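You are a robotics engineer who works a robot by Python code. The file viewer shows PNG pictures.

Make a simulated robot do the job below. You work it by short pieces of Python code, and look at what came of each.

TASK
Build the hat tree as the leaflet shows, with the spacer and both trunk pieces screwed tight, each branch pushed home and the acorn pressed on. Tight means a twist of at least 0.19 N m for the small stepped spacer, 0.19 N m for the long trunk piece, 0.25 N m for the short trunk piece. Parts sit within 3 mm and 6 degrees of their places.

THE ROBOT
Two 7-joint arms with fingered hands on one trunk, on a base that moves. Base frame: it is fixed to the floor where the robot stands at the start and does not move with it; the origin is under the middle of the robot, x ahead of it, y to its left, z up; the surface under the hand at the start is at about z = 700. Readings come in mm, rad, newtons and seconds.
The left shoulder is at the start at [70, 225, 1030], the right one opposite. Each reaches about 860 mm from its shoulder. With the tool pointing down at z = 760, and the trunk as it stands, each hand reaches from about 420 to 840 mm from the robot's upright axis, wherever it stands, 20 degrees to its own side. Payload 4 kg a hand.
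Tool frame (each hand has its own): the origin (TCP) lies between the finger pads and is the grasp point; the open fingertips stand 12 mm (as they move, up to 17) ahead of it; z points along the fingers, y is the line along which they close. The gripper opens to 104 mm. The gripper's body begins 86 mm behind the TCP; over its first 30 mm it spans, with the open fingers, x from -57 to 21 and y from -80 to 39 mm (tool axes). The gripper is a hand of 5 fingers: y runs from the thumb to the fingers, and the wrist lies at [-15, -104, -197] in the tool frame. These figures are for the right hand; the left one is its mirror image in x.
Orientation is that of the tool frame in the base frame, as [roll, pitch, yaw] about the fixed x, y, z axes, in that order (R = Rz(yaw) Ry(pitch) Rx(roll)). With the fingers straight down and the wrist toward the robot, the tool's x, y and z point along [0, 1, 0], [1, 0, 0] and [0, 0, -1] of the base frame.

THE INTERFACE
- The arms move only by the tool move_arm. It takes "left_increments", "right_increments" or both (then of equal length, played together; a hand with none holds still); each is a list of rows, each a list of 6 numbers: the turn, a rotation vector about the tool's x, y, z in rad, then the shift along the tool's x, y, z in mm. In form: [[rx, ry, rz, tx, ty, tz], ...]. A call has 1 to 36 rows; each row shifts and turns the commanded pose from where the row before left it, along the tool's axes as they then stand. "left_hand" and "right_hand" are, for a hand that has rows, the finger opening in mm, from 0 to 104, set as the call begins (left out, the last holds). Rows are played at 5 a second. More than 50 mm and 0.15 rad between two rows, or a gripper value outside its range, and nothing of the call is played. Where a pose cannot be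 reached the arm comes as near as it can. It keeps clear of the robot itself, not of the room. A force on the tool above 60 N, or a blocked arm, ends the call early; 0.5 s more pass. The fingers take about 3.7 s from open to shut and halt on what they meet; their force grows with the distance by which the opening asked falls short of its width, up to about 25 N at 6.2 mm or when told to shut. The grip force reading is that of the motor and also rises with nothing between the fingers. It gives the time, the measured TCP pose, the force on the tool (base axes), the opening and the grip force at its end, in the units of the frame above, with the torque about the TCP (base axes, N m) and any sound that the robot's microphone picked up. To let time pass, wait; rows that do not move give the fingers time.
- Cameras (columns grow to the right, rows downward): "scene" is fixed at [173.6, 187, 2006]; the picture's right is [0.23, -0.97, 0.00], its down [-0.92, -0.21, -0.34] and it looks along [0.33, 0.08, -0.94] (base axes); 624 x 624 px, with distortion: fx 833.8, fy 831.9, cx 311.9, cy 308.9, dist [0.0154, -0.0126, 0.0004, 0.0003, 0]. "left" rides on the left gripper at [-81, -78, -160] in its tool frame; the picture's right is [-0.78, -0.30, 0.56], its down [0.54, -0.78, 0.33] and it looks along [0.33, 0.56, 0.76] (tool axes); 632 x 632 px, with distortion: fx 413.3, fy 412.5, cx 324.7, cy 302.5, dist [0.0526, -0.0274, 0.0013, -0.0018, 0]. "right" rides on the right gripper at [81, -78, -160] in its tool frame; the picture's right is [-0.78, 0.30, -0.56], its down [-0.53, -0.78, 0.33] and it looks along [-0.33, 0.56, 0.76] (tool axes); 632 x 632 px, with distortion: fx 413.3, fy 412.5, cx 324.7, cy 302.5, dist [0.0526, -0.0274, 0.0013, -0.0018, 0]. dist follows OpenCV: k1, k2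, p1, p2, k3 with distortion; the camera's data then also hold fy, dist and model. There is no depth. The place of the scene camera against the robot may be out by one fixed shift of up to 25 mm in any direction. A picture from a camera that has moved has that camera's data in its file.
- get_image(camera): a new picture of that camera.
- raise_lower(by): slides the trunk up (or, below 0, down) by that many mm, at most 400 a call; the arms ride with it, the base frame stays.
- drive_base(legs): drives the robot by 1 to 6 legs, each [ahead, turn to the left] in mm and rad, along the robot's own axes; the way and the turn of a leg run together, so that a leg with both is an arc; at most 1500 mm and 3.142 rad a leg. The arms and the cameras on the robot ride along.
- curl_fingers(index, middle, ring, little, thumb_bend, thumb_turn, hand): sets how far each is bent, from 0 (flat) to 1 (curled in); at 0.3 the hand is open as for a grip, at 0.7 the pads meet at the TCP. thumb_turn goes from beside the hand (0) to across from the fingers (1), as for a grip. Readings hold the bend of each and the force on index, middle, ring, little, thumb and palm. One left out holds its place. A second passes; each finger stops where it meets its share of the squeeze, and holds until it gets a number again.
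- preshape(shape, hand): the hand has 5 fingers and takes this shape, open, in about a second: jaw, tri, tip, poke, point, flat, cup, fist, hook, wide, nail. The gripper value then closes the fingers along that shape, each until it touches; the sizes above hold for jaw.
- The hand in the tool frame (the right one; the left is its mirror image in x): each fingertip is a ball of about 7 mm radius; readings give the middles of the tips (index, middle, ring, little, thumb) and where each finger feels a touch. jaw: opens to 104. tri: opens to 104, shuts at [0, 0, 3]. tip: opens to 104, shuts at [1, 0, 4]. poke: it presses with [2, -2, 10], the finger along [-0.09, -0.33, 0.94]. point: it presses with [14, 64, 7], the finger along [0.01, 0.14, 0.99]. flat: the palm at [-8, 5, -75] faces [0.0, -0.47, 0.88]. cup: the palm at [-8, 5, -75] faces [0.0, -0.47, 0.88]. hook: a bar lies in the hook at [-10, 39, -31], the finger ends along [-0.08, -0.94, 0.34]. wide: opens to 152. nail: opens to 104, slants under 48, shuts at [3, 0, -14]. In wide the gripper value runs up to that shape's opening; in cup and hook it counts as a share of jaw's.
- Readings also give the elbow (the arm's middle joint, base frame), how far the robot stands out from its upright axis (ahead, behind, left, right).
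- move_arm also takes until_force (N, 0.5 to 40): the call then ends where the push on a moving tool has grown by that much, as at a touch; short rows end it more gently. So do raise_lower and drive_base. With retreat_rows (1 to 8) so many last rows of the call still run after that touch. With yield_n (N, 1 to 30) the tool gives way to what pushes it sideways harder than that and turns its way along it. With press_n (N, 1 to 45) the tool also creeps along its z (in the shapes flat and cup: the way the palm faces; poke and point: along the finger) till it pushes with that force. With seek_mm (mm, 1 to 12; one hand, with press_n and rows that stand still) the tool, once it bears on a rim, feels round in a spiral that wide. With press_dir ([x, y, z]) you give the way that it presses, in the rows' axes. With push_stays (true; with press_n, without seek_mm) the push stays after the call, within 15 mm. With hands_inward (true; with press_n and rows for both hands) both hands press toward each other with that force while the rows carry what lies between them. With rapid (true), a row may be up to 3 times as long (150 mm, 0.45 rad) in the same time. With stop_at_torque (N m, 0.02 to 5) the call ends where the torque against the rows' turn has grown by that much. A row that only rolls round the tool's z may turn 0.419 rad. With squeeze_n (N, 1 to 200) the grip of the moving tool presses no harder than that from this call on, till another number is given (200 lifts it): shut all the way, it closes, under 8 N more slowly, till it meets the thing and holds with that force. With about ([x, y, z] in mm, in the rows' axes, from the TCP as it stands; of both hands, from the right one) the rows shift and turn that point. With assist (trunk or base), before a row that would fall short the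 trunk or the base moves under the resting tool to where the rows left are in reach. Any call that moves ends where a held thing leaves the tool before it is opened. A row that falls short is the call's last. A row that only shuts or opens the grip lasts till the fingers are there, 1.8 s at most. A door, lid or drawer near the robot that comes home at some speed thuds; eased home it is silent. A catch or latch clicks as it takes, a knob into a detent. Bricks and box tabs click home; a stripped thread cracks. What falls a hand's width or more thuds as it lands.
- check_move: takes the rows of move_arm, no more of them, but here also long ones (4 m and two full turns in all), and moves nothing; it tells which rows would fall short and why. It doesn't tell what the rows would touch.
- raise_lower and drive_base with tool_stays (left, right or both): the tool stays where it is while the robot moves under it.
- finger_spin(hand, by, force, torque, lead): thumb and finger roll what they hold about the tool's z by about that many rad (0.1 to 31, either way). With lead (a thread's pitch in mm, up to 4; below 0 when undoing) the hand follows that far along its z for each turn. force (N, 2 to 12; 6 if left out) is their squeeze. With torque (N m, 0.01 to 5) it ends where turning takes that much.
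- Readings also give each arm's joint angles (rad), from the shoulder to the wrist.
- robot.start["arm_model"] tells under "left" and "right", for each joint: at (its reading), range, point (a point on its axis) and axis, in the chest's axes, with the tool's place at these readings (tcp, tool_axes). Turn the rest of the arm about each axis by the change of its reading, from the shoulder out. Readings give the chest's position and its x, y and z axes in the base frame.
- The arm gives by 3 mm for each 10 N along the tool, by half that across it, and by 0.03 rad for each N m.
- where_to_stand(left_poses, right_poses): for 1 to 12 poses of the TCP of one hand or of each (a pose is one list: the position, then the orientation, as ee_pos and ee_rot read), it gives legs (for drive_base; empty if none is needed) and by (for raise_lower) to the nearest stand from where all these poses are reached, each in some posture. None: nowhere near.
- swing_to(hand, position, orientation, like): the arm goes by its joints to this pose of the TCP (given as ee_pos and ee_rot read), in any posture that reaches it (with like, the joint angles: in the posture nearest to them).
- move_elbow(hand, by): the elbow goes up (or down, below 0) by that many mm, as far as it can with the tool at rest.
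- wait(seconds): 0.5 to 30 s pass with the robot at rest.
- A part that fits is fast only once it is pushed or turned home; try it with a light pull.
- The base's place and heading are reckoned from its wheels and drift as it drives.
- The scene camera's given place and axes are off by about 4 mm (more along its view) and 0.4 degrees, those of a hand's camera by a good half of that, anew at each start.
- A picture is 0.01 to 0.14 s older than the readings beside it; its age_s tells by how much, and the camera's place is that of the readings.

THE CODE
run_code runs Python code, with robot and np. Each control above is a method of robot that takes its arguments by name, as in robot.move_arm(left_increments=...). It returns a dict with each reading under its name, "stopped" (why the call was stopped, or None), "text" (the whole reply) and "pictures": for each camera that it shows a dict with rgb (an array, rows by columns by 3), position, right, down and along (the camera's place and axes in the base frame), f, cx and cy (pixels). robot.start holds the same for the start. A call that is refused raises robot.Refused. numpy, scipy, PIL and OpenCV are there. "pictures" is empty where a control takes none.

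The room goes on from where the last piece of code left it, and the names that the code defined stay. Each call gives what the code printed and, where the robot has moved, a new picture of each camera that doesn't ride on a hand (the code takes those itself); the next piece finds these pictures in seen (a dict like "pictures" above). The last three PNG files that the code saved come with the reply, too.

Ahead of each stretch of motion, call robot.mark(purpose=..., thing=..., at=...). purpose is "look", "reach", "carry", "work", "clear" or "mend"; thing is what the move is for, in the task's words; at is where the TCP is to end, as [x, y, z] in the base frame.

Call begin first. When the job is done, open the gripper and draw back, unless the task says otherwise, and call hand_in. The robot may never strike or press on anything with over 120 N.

Request:
begin()

```text
The code runs in /workdir/runs/start0.
time: 0.0
left_ee_pos: [361.4, 403.4, 1060.1]
left_ee_rot: [-3.141, 0.002, 1.571]
left_wrist_force: [-0.6, 0.0, 0.0]
left_wrist_torque: [-0.03, 0.0, 0.0]
left_opening: 103.6
left_grip_force: 0.0
left_shape: jaw
left_bend: [0.3, 0.3, 0.3, 0.3, 0.3, 0.97]
left_finger forces: [0.1, 0.0, 0.0, 0.1, 0.0, 0.1]
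left_fingertips: [[-6.3, 57.9, 3.6], [10.6, 59.5, 3.6], [27.5, 59.9, 0.9], [42.1, 57.4, -19.0], [-0.1, -59.0, 2.4]]
left_joint angles: [0.312, 1.546, 0.579, 2.107, 1.679, -1.792, 0.538]
left_elbow: [86.3, 555.6, 1037.2]
right_ee_pos: [543.5, 93.7, 1065.3]
right_ee_rot: [-3.14, -0.001, 1.571]
right_wrist_force: [-0.8, 0.3, -0.9]
right_wrist_torque: [-0.01, 0.01, 0.02]
right_opening: 103.9
right_grip_force: 0.1
right_shape: jaw
right_bend: [0.3, 0.3, 0.3, 0.3, 0.3, 0.97]
right_finger forces: [0.1, 0.1, 0.1, 0.0, 0.1, 0.1]
right_fingertips: [[6.4, 58.2, 2.9], [-10.4, 59.4, 3.6], [-26.8, 58.8, -0.9], [-43.3, 57.9, -18.7], [0.7, -58.7, 1.7]]
right_joint angles: [1.684, -0.126, -0.923, 1.316, 0.799, -2.011, 1.077]
right_elbow: [395.3, -165.6, 1076.9]
trunk travel left (down, up): [-525.0, 415.0]
robot x, y, heading: [1.5, -2.2, 0.0]
stands out: [619.0, 270.0, 622.0, 308.0]
chest position: [-0.1, -0.3, 1031.6]
chest axes: [[1.0, 0.0, -0.0002], [0.0, 1.0, -0.0002], [0.0002, 0.0002, 1.0]]
at 0 s; pictures: scene
```

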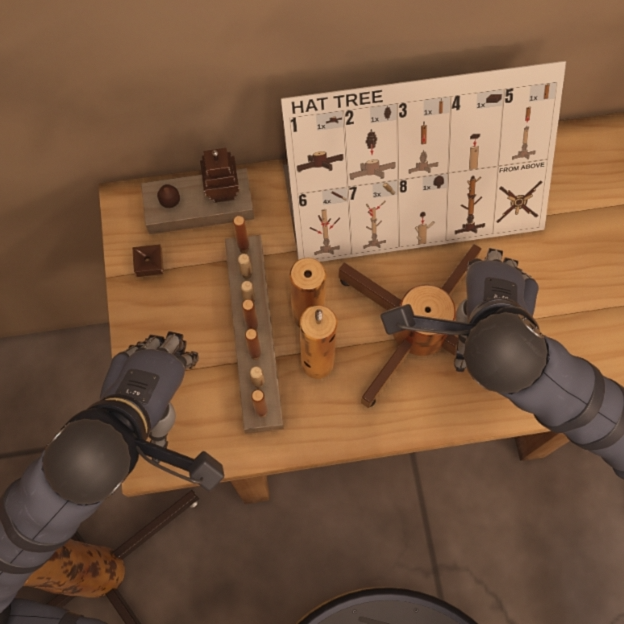

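```python
import numpy as np, cv2
from PIL import Image
print(robot.start.keys())
print(robot.start['arm_model'])
P={}
for c in ['scene','left','right']:
    r=robot.get_image(camera=c)
    P[c]=r['pictures'][c]
    print(c,{k:v for k,v in P[c].items() if k!='rgb'})
Image.fromarray(P['left']['rgb']).save('l.png')
Image.fromarray(P['right']['rgb']).save('r.png')
im=Image.fromarray(P['scene']['rgb']).crop((270,50,580,270)).resize((1550,1100),Image.LANCZOS); im.save('leaf.png')
```

```text
dict_keys(['stopped', 'text', 'time', 'left_ee_pos', 'left_ee_rot', 'left_wrist_force', 'left_wrist_torque', 'left_opening', 'left_grip_force', 'left_shape', 'left_bend', 'left_finger forces', 'left_fingertips', 'left_joint angles', 'left_elbow', 'right_ee_pos', 'right_ee_rot', 'right_wrist_force', 'right_wrist_torque', 'right_opening', 'right_grip_force', 'right_shape', 'right_bend', 'right_finger forces', 'right_fingertips', 'right_joint angles', 'right_elbow', 'trunk travel left (down, up)', 'robot x, y, heading', 'stands out', 'chest position', 'chest axes', 'pictures', 'arm_model'])
{'left': {'at': [0.31172, 1.54723, 0.5798, 2.10679, 1.67953, -1.79298, 0.53774], 'range': [[-1.15192, 2.96706], [-0.40143, 2.56563], [-2.56563, 2.56563], [0.03491, 2.51327], [-2.86234, 2.86234], [-2.00713, 2.00713], [-3.00197, 3.00197]], 'point': [[69.8, 154.8, 0.1], [69.8, 224.8, 0.1], [70.6, 323.7, -2.1], [84.8, 554.9, 8.4], [144.5, 522.7, 83.4], [257.6, 417.4, 226.8], [290.7, 417.3, 182.9]], 'axis': [[0.0, -1.0, -0.0002], [0.9518, -0.0001, 0.3069], [-0.0072, -0.9997, 0.0222], [0.7781, -0.0196, -0.6278], [-0.5363, 0.4996, -0.6803], [-0.4095, -0.8588, -0.3078], [-0.6017, 0.0006, 0.7988]], 'slides': [False, False, False, False, False, False, False], 'tcp': [362.0, 402.2, 29.5], 'tool_axes': [[0.0005, 1.0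, -0.0004], [1.0, -0.0005, -0.0002], [-0.0002, -0.0004, -1.0]]}, 'right': {'at': [1.68372, -0.12584, -0.9231, 1.3158, 0.79866, -2.0101, 1.07774], 'range': [[-1.15192, 2.96706], [-0.40143, 2.56563], [-2.56563, 2.56563], [0.03491, 2.51327], [-2.86234, 2.86234], [-2.00713, 2.00713], [-3.00197, 3.00197]], 'point': [[69.8, -155.2, 0.0], [69.8, -225.2, 0.0], [167.4, -212.8, 11.1], [391.8, -168.0, 48.7], [420.3, -90.5, 107.2], [438.6, 77.5, 233.2], [471.7, 77.5, 189.3]], 'axis': [[0.0, -1.0, -0.0002], [0.1128, 0.0002, -0.9936], [0.9858, 0.1255, 0.1119], [-0.0147, -0.5988, 0.8008], [0.0866, 0.7971, 0.5976], [0.7034, -0.4737, 0.53], [0.6018, 0.0, -0.7987]], 'slides': [False, False, False, False, False, False, False], 'tcp': [543.0, 92.5, 35.9], 'tool_axes': [[0.0003, 1.0, 0.0002], [1.0, -0.0003, -0.0001], [-0.0001, 0.0002, -1.0]]}}
scene {'position': array([ 173.6,  187. , 2006. ]), 'right': array([ 0.2253, -0.9743,  0.    ]), 'down': array([-0.9164, -0.2119, -0.3395]), 'along': array([ 0.3307,  0.0765, -0.9406]), 'f': 833.8, 'cx': 311.9, 'cy': 308.9, 'fy': 831.9, 'dist': array([ 0.0154, -0.0126,  0.0004,  0.0003,  0.    ]), 'model': 'radial', 'age_s': 0.096}
left {'position': array([ 285. ,  321.7, 1217.4]), 'right': array([-0.2959, -0.7766, -0.5562]), 'down': array([-0.7772,  0.5343, -0.3323]), 'along': array([ 0.5553,  0.3339, -0.7616]), 'f': 413.3, 'cx': 324.7, 'cy': 302.5, 'fy': 412.5, 'dist': array([ 0.0526, -0.0274,  0.0013, -0.0018,  0.    ]), 'model': 'radial', 'age_s': 0.019}
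right {'position': array([ 465.3,  173.4, 1226.8]), 'right': array([ 0.2956, -0.7756,  0.5577]), 'down': array([-0.777 , -0.5348, -0.332 ]), 'along': array([ 0.5557, -0.3352, -0.7607]), 'f': 413.3, 'cx': 324.7, 'cy': 302.5, 'fy': 412.5, 'dist': array([ 0.0526, -0.0274,  0.0013, -0.0018,  0.    ]), 'model': 'radial', 'age_s': 0.022}
at 0 s; pictures: l.png, r.png, leaf.png
```

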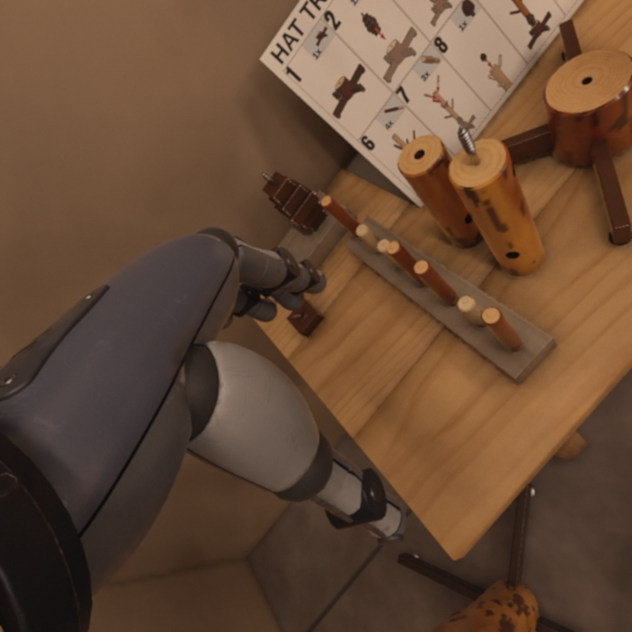

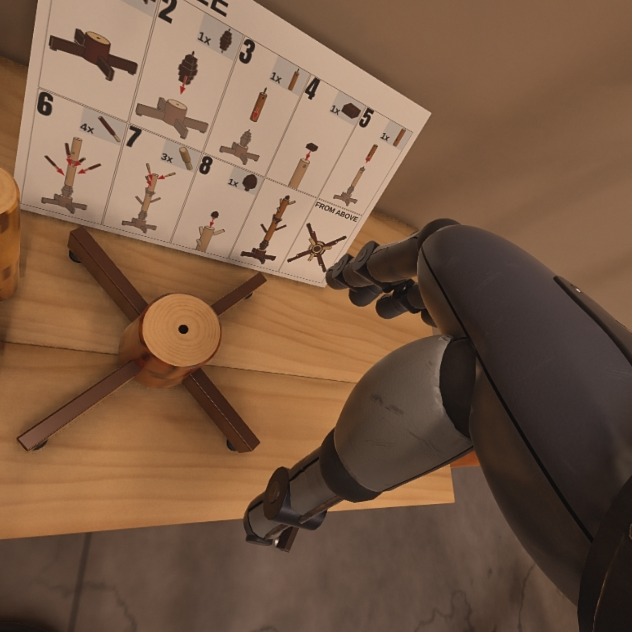

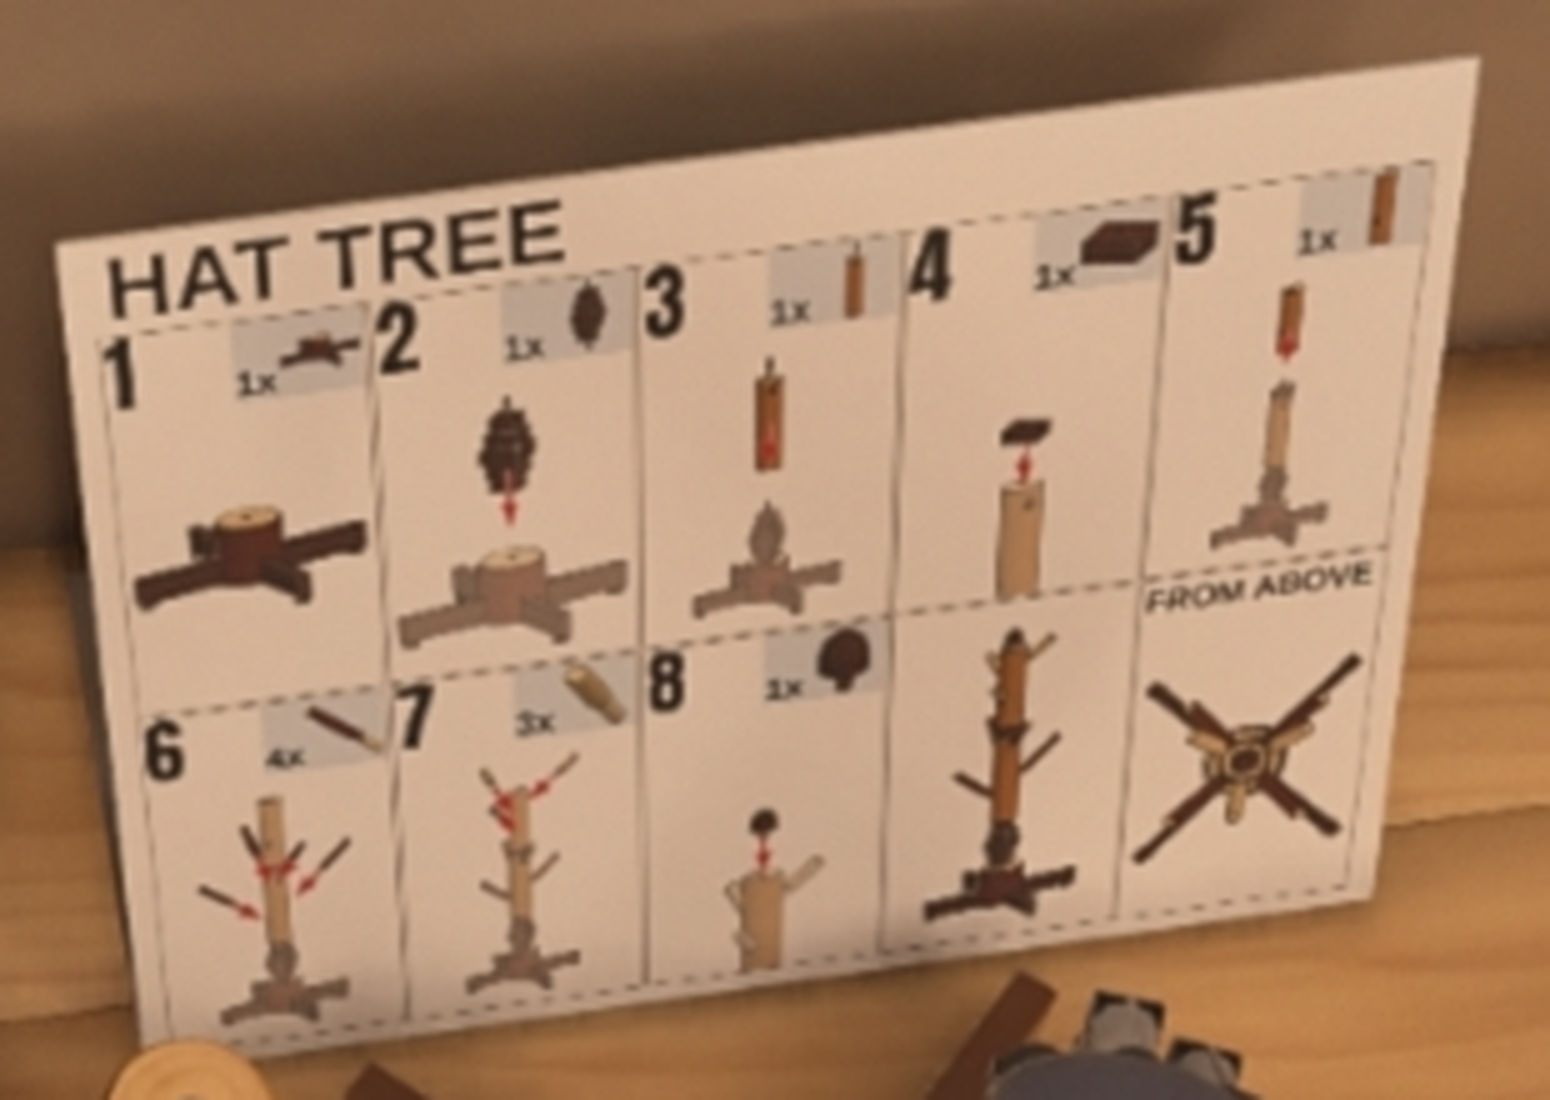

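```python
from scipy.spatial.transform import Rotation as Rot
def grab(c,n=1):
    acc=None
    for i in range(n):
        p=robot.get_image(camera=c)['pictures'][c]
        a=p['rgb'].astype(float)
        acc=a if acc is None else acc+a
    p=dict(p); p['rgb']=np.clip(acc/n+0.5,0,255).astype(np.uint8)
    return p
def crop(p,box,s,name,gamma=1.0,grid=0):
    a=p['rgb'] if isinstance(p,dict) else p
    a=(255*(a/255.)**gamma).astype(np.uint8)
    im=Image.fromarray(a).crop(box)
    im=im.resize((int(im.width*s),int(im.height*s)),Image.BICUBIC)
    if grid:
        from PIL import ImageDraw
        d=ImageDraw.Draw(im)
        for x in range(int(np.ceil(box[0]/grid))*grid,box[2],grid):
            X=(x+0.5-box[0])*s; d.line([(X,0),(X,10)],fill=(0,255,255)); d.text((X+2,10),str(x),fill=(0,255,255))
            for y in range(int(np.ceil(box[1]/grid))*grid,box[3],grid):
                Y=(y+0.5-box[1])*s; d.ellipse([X-1,Y-1,X+1,Y+1],fill=(0,255,255))
        for y in range(int(np.ceil(box[1]/grid))*grid,box[3],grid):
            Y=(y+0.5-box[1])*s; d.line([(0,Y),(10,Y)],fill=(0,255,255)); d.text((12,Y-5),str(y),fill=(0,255,255))
    im.save(name); return im
def K(p): return np.array([[p['f'],0,p['cx']],[0,p['fy'],p['cy']],[0,0,1.]])
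def CR(p):
    M=np.array([p['right'],p['down'],p['along']]).T
    u,s,v=np.linalg.svd(M); return u@v
def ray(p,uv):
    n=cv2.undistortPoints(np.array([[uv]],float),K(p),np.array(p['dist']))[0,0]
    d=CR(p)@np.array([n[0],n[1],1.]); return np.array(p['position'],float),d/np.linalg.norm(d)
def proj(p,X):
    X=np.atleast_2d(np.array(X,float)); Xc=(X-np.array(p['position']))@CR(p)
    uv,_=cv2.projectPoints(Xc,np.zeros(3),np.zeros(3),K(p),np.array(p['dist'])); return uv[:,0,:].squeeze()
def onz(p,uv,z):
    o,d=ray(p,uv); return o+d*(z-o[2])/d[2]
def tri(*obs):
    A=np.zeros((3,3));b=np.zeros(3);rs=[]
    for p,uv in obs:
        o,d=ray(p,uv); M=np.eye(3)-np.outer(d,d); A+=M;b+=M@o; rs.append((o,M))
    X=np.linalg.solve(A,b); return X,[round(float(np.linalg.norm(M@(X-o))),1) for o,M in rs]
np.set_printoptions(precision=3,suppress=True)
S0=grab('scene',8);L0=grab('left',8);R0=grab('right',8)
crop(R0,(10,0,250,240),6,'a.png',0.8)
crop(R0,(200,30,440,290),6,'b.png',0.8)
crop(S0,(110,130,370,440),5,'c.png',0.7,grid=20)
```

```text
at 0 s; pictures: a.png, b.png, c.png
```

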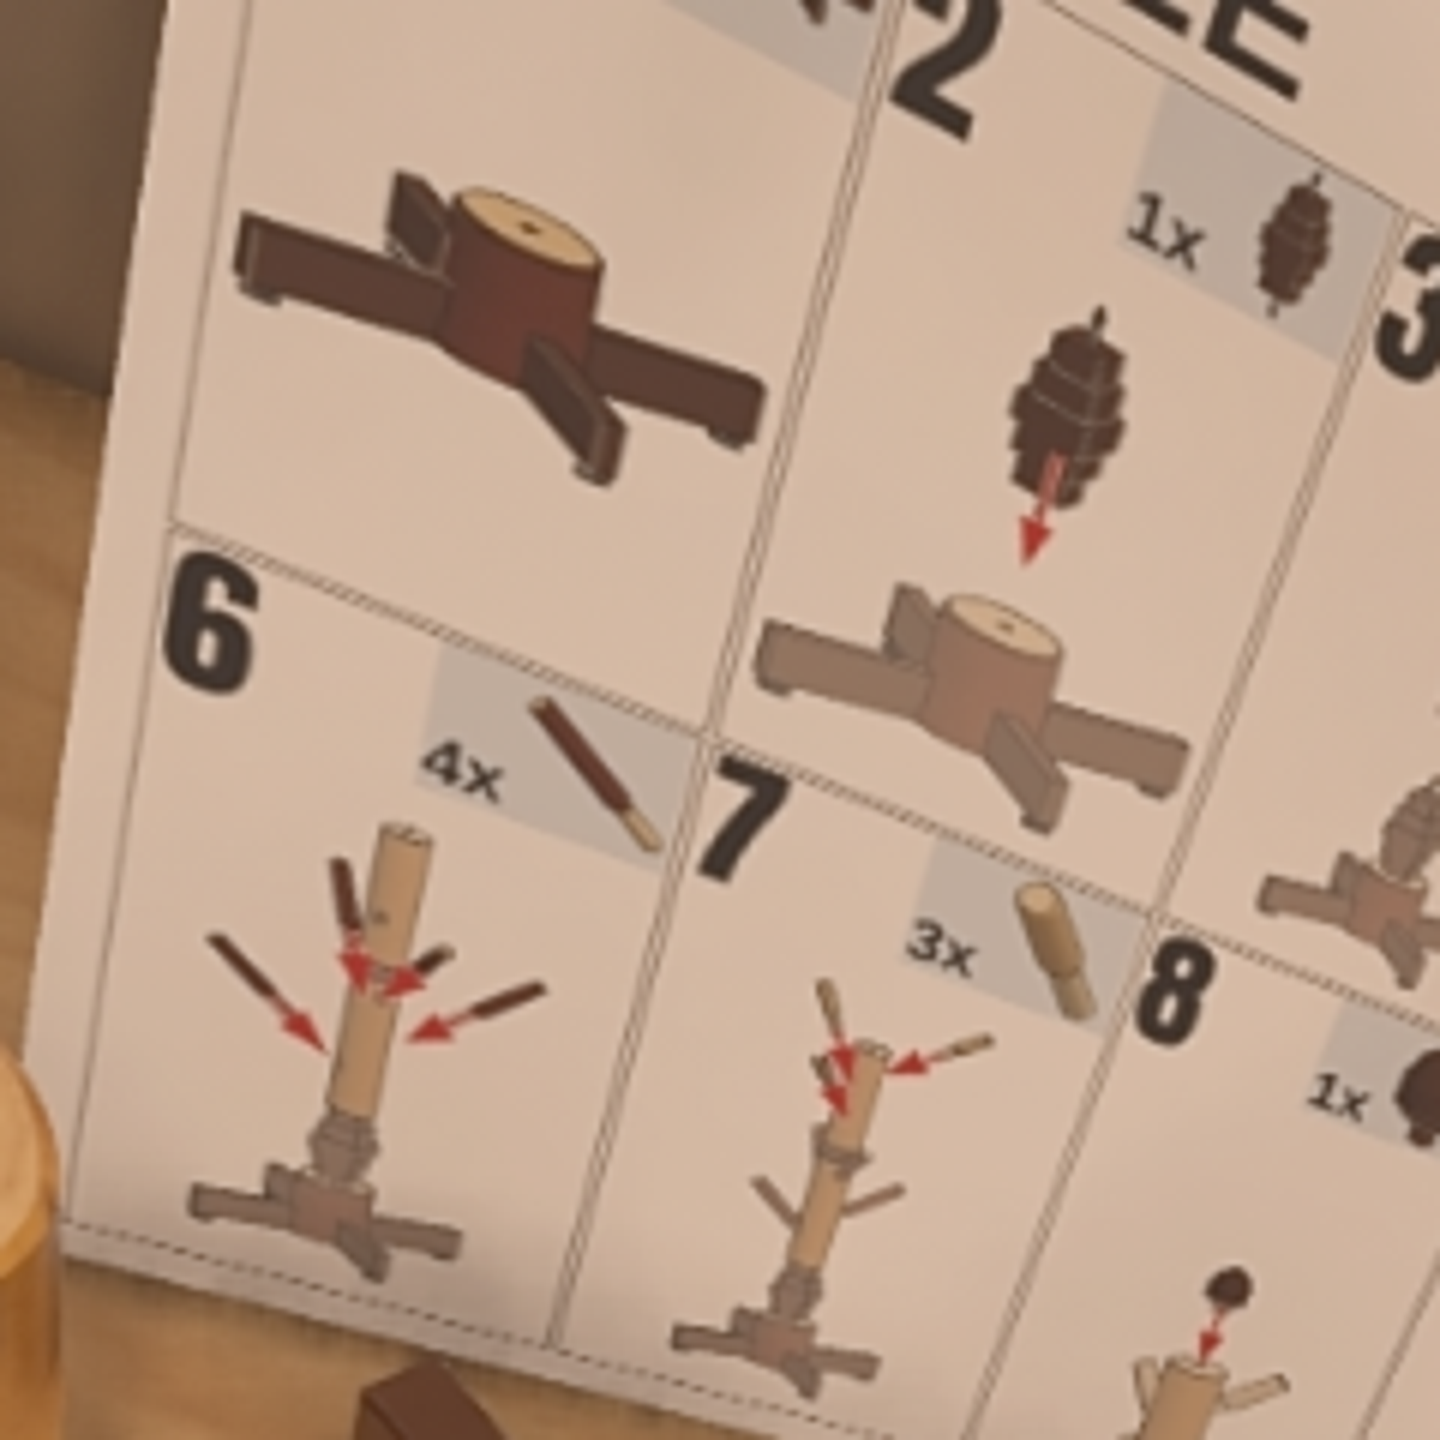

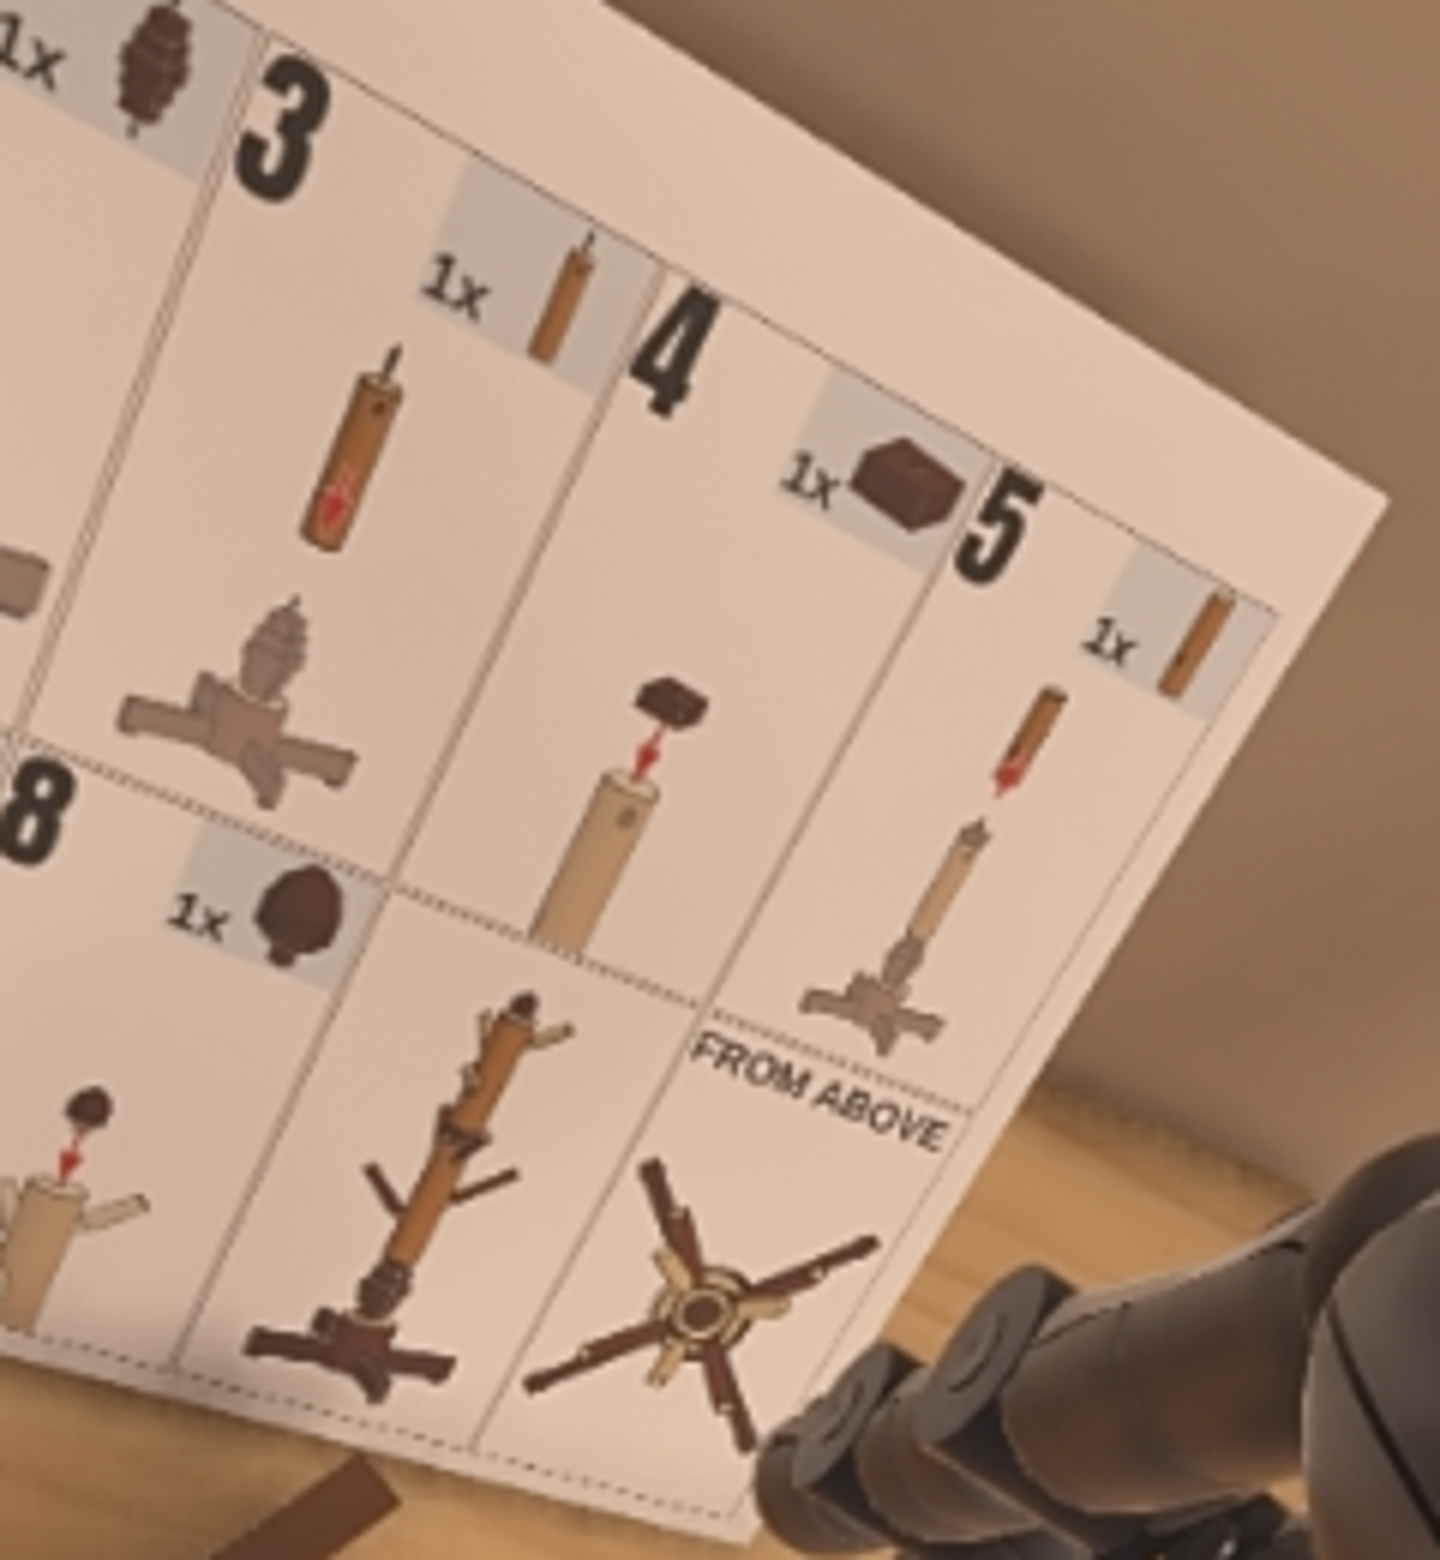

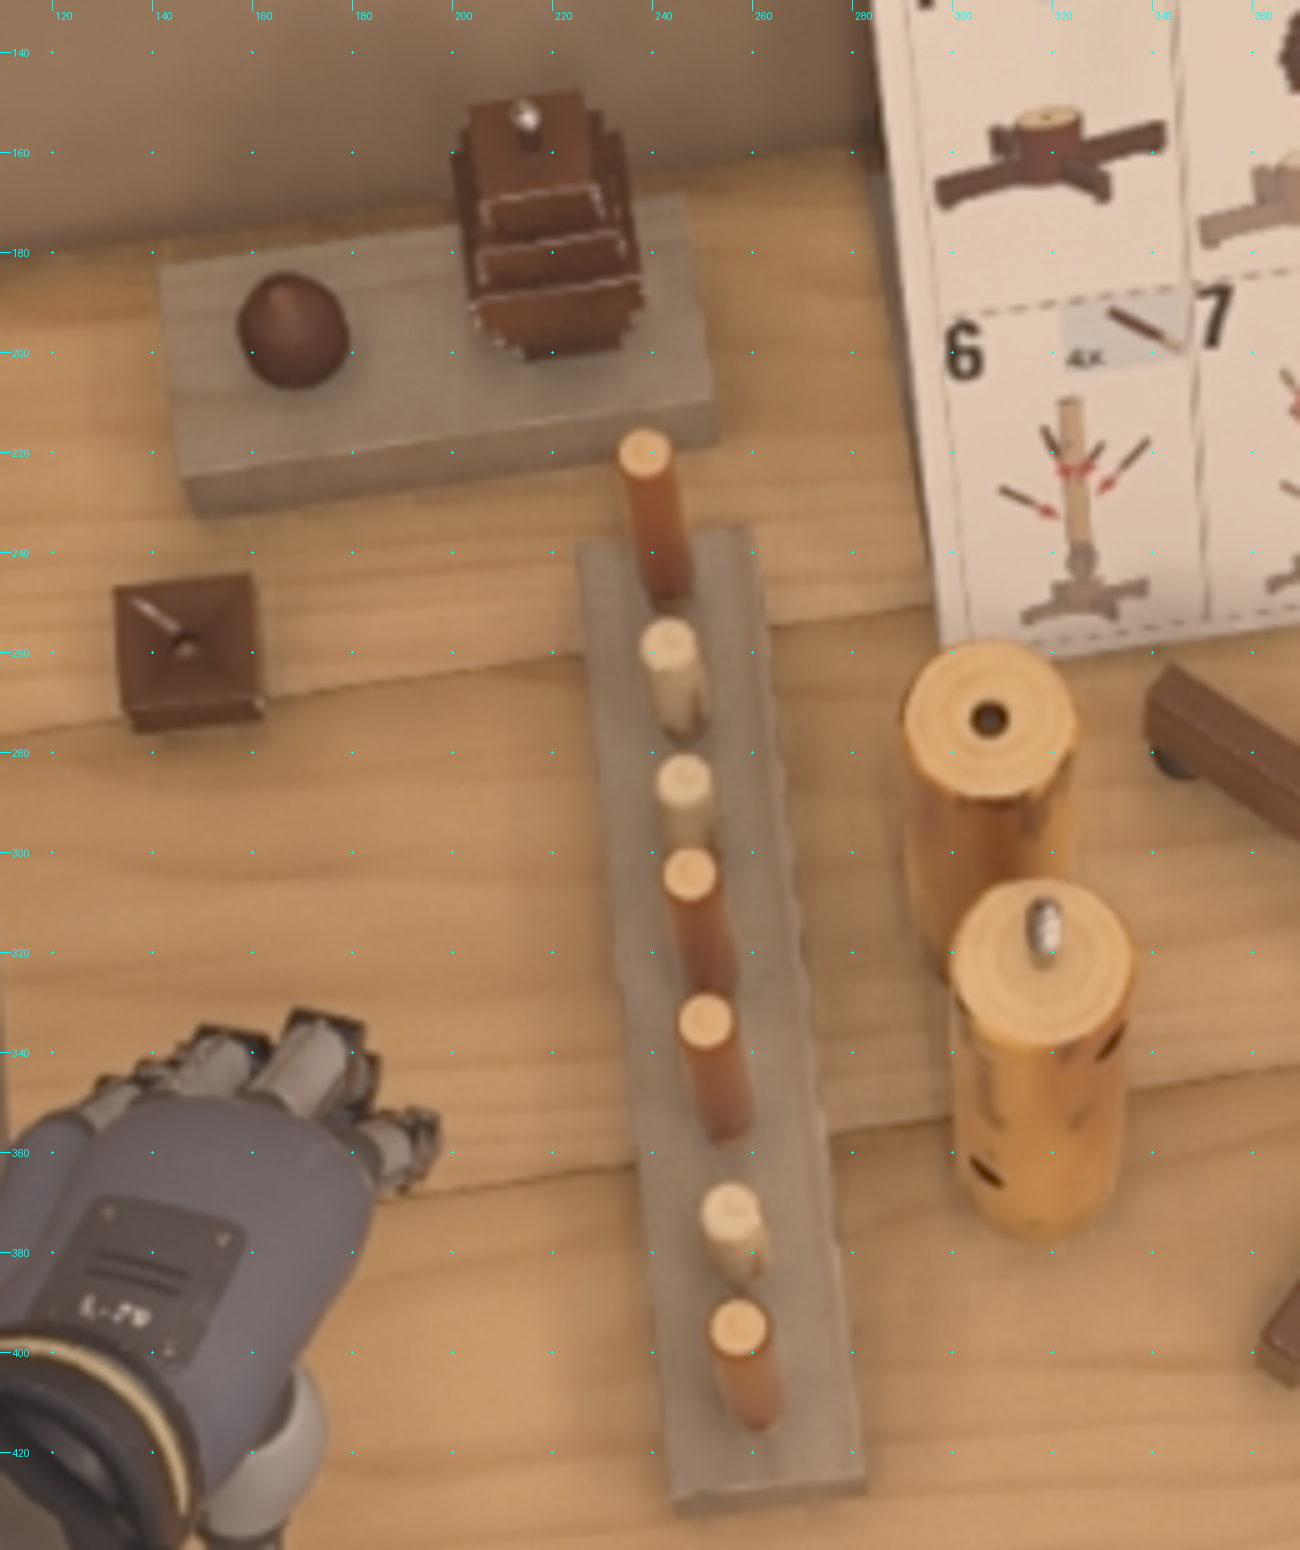

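```python
crop(L0,(240,140,480,360),6,'a.png',0.7,grid=20)
crop(L0,(390,10,632,390),4,'b.png',0.7,grid=20)
crop(R0,(0,160,300,480),4.5,'c.png',0.7,grid=20)
```

```text
at 0 s; pictures: a.png, b.png, c.png
```

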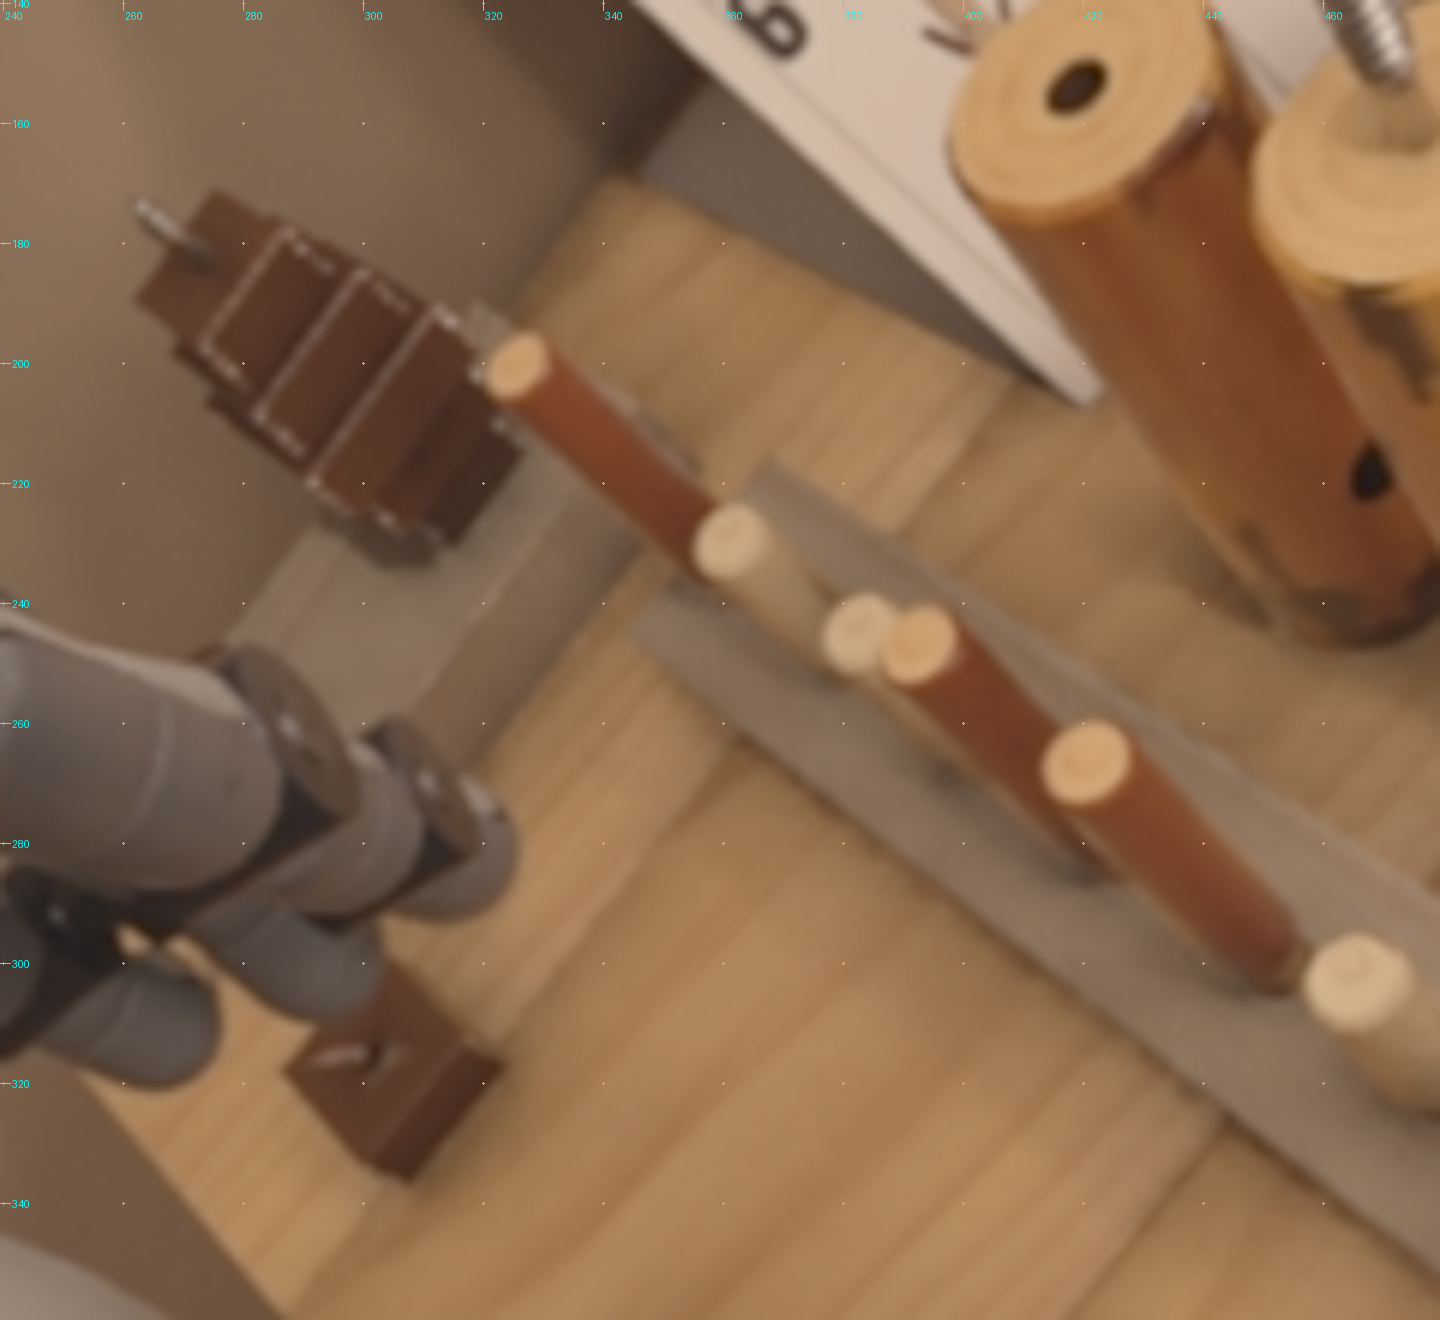

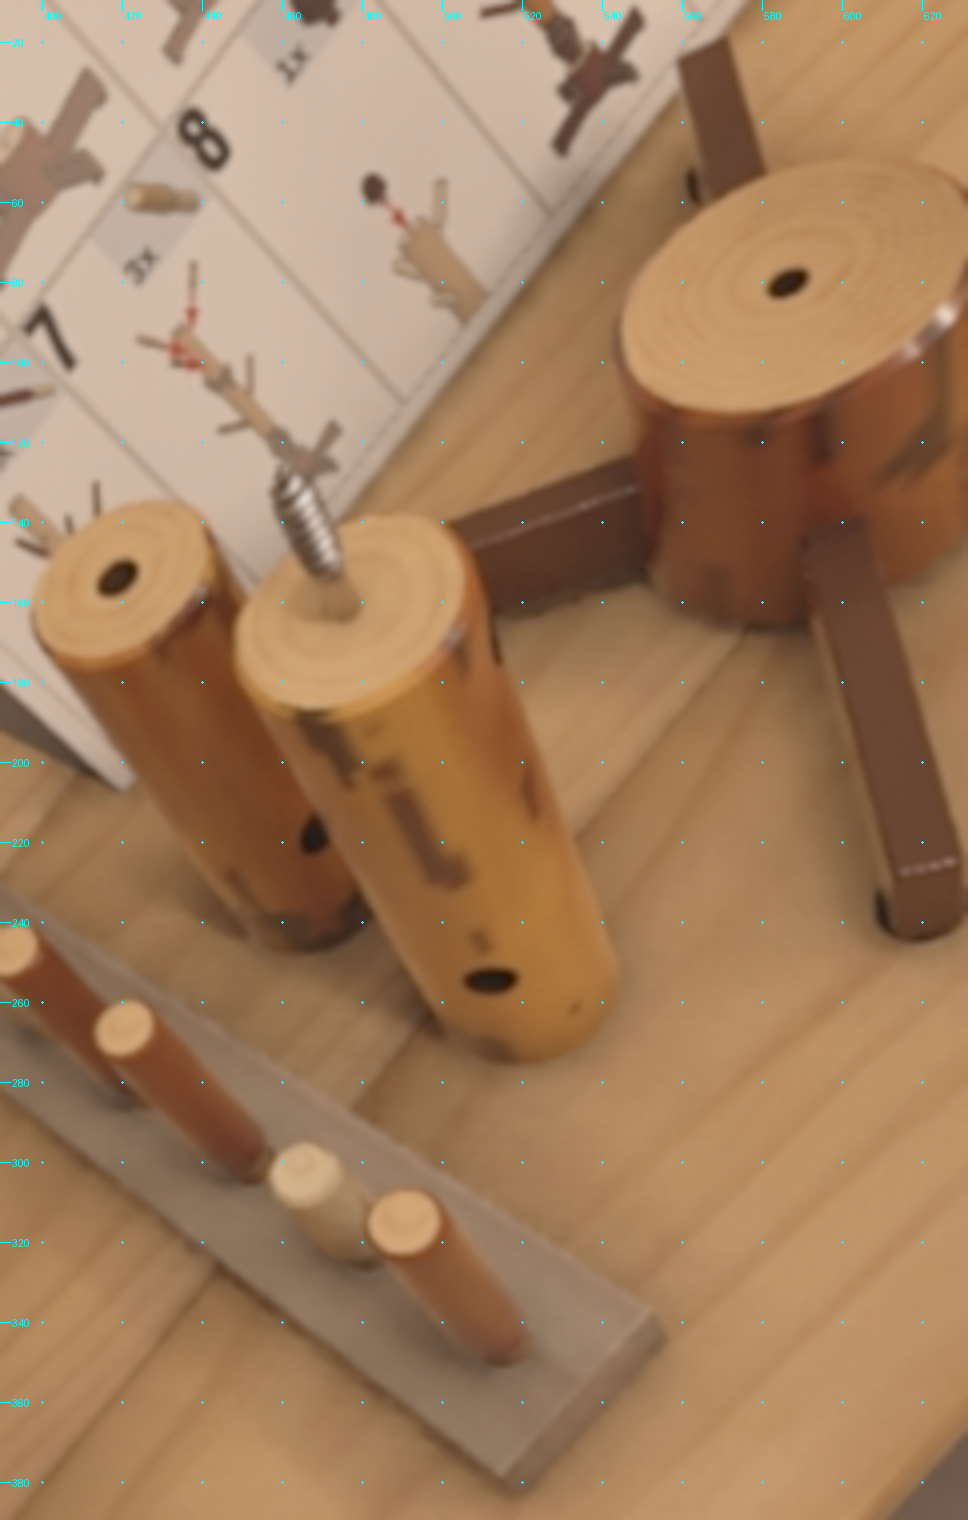

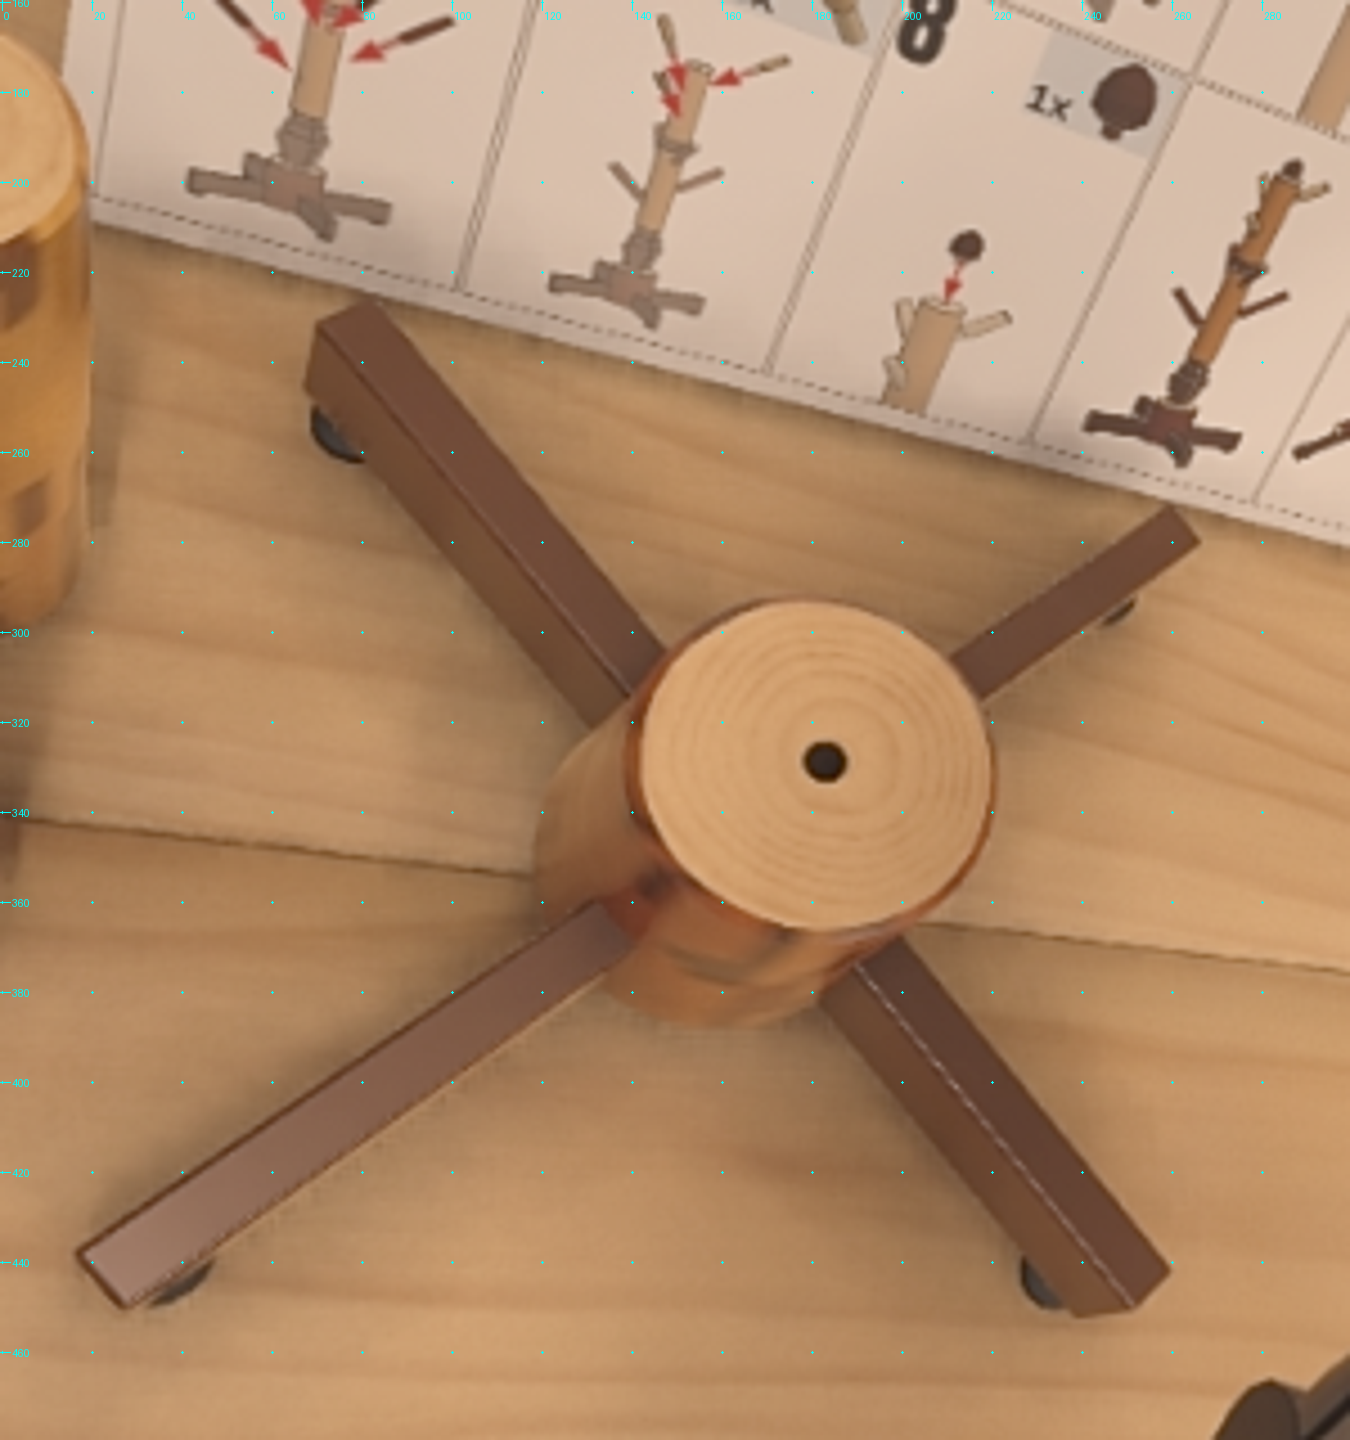

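```python
crop(S0,(330,230,510,420),6,'a.png',0.7,grid=10)
def px(box,s,X,Y): return (box[0]+X/s-0.5, box[1]+Y/s-0.5)
sb=(110,130);la=(240,140);lb=(390,10);rb=(0,160)
s=lambda X,Y:px(sb,5,X,Y); a=lambda X,Y:px(la,6,X,Y); b=lambda X,Y:px(lb,4,X,Y); r=lambda X,Y:px(rb,4.5,X,Y)
print('base hole LR',tri((L0,b(788,283)),(R0,r(825,762))))
print('base hole SR',tri((S0,(427.5,309.5)),(R0,r(825,762))))
print('base hole SL',tri((S0,(427.5,309.5)),(L0,b(788,283))))
print('leg near-left tip LR', tri((L0,b(929,866)),(R0,r(102,1280))))
print('leg far-right tip LR', tri((L0,b(703,48)),(R0,r(1185,523))))
pts={'short top':(s(989,718),b(117,578)),'long stud tip':(s(1044,908),b(288,482)),'long top':(s(1043,962),b(352,612)),
'spacer tip':(s(524,108),a(140,207)),'sp top FL':(s(469,107),a(136,298)),'sp top FR':(s(581,90),a(214,189)),'sp top NL':(s(482,204),a(205,347)),'sp top NR':(s(595,188),a(285,230)),
'sp mid NL':(s(473,301),a(313,483)),'sp mid NR':(s(638,279),a(437,310)),
'sp 2 NL':(s(479,253),a(259,415)),'sp 2 NR':(s(618,233),a(362,271)),
'collar hole':(s(186,643),a(375,1056)),'collar FL':(s(113,588),a(284,1070)),
'b1':(s(645,451),a(518,365)),'b2':(s(669,641),a(731,540)),'b3':(s(684,778),a(861,632)),'b4':(s(690,873),a(919,644)),'b5':(s(705,1020),a(1086,762)),'b6':(s(731,1208),a(1358,980)),'b7':(s(738,1327),b(404,1221)),
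'rack NL':(s(672,1490),b(503,1473)),'rack NR':(s(864,1470),b(650,1312))}
for k,(u,v) in pts.items(): print(k,*tri((S0,u),(L0,v)))
```

```text
base hole LR (array([646.611, 124.429, 788.892]), [2.3, 2.3])
base hole SR (array([707.489, 105.297, 632.03 ]), [7.1, 7.1])
base hole SL (array([649.065, 114.447, 778.379]), [5.6, 5.6])
leg near-left tip LR (array([497.085, 187.24 , 744.01 ]), [1.4, 1.4])
leg far-right tip LR (array([799.349,  60.217, 733.567]), [3.6, 3.6])
short top [626.215 302.673 873.346] [4.5, 4.5]
long stud tip [548.715 268.869 941.993] [4.9, 4.9]
long top [549.013 268.533 896.054] [4.6, 4.6]
spacer tip [793.406 489.78  869.031] [3.5, 3.5]
sp top FL [804.373 513.348 842.341] [2.9, 2.9]
sp top FR [819.279 481.618 840.901] [3.9, 3.9]
sp top NL [771.732 499.897 842.087] [2.7, 2.7]
sp top NR [784.957 467.247 842.999] [3.5, 3.5]
sp mid NL [759.913 505.584 796.584] [3.0, 3.0]
sp mid NR [779.43  455.033 798.131] [2.9, 2.9]
sp 2 NL [765.451 502.227 820.359] [3.1, 3.1]
sp 2 NR [782.887 461.225 820.135] [3.5, 3.5]
collar hole [649.395 581.802 724.425] [1.6, 1.6]
collar FL [664.041 611.435 722.866] [0.9, 0.9]
b1 [702.65  429.836 836.302] [3.5, 3.5]
b2 [658.641 413.87  795.544] [3.5, 3.5]
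b3 [614.204 397.403 797.085] [3.6, 3.6]
b4 [569.147 380.509 841.263] [3.6, 3.6]
b5 [525.173 364.56  843.254] [3.9, 3.9]
b6 [483.474 348.721 798.939] [4.0, 4.0]
b7 [439.391 332.638 842.338] [4.5, 4.5]
rack NL [412.825 353.843 717.093] [3.7, 3.7]
rack NR [436.866 298.107 701.631] [4.5, 4.5]
at 0 s; pictures: a.png
```

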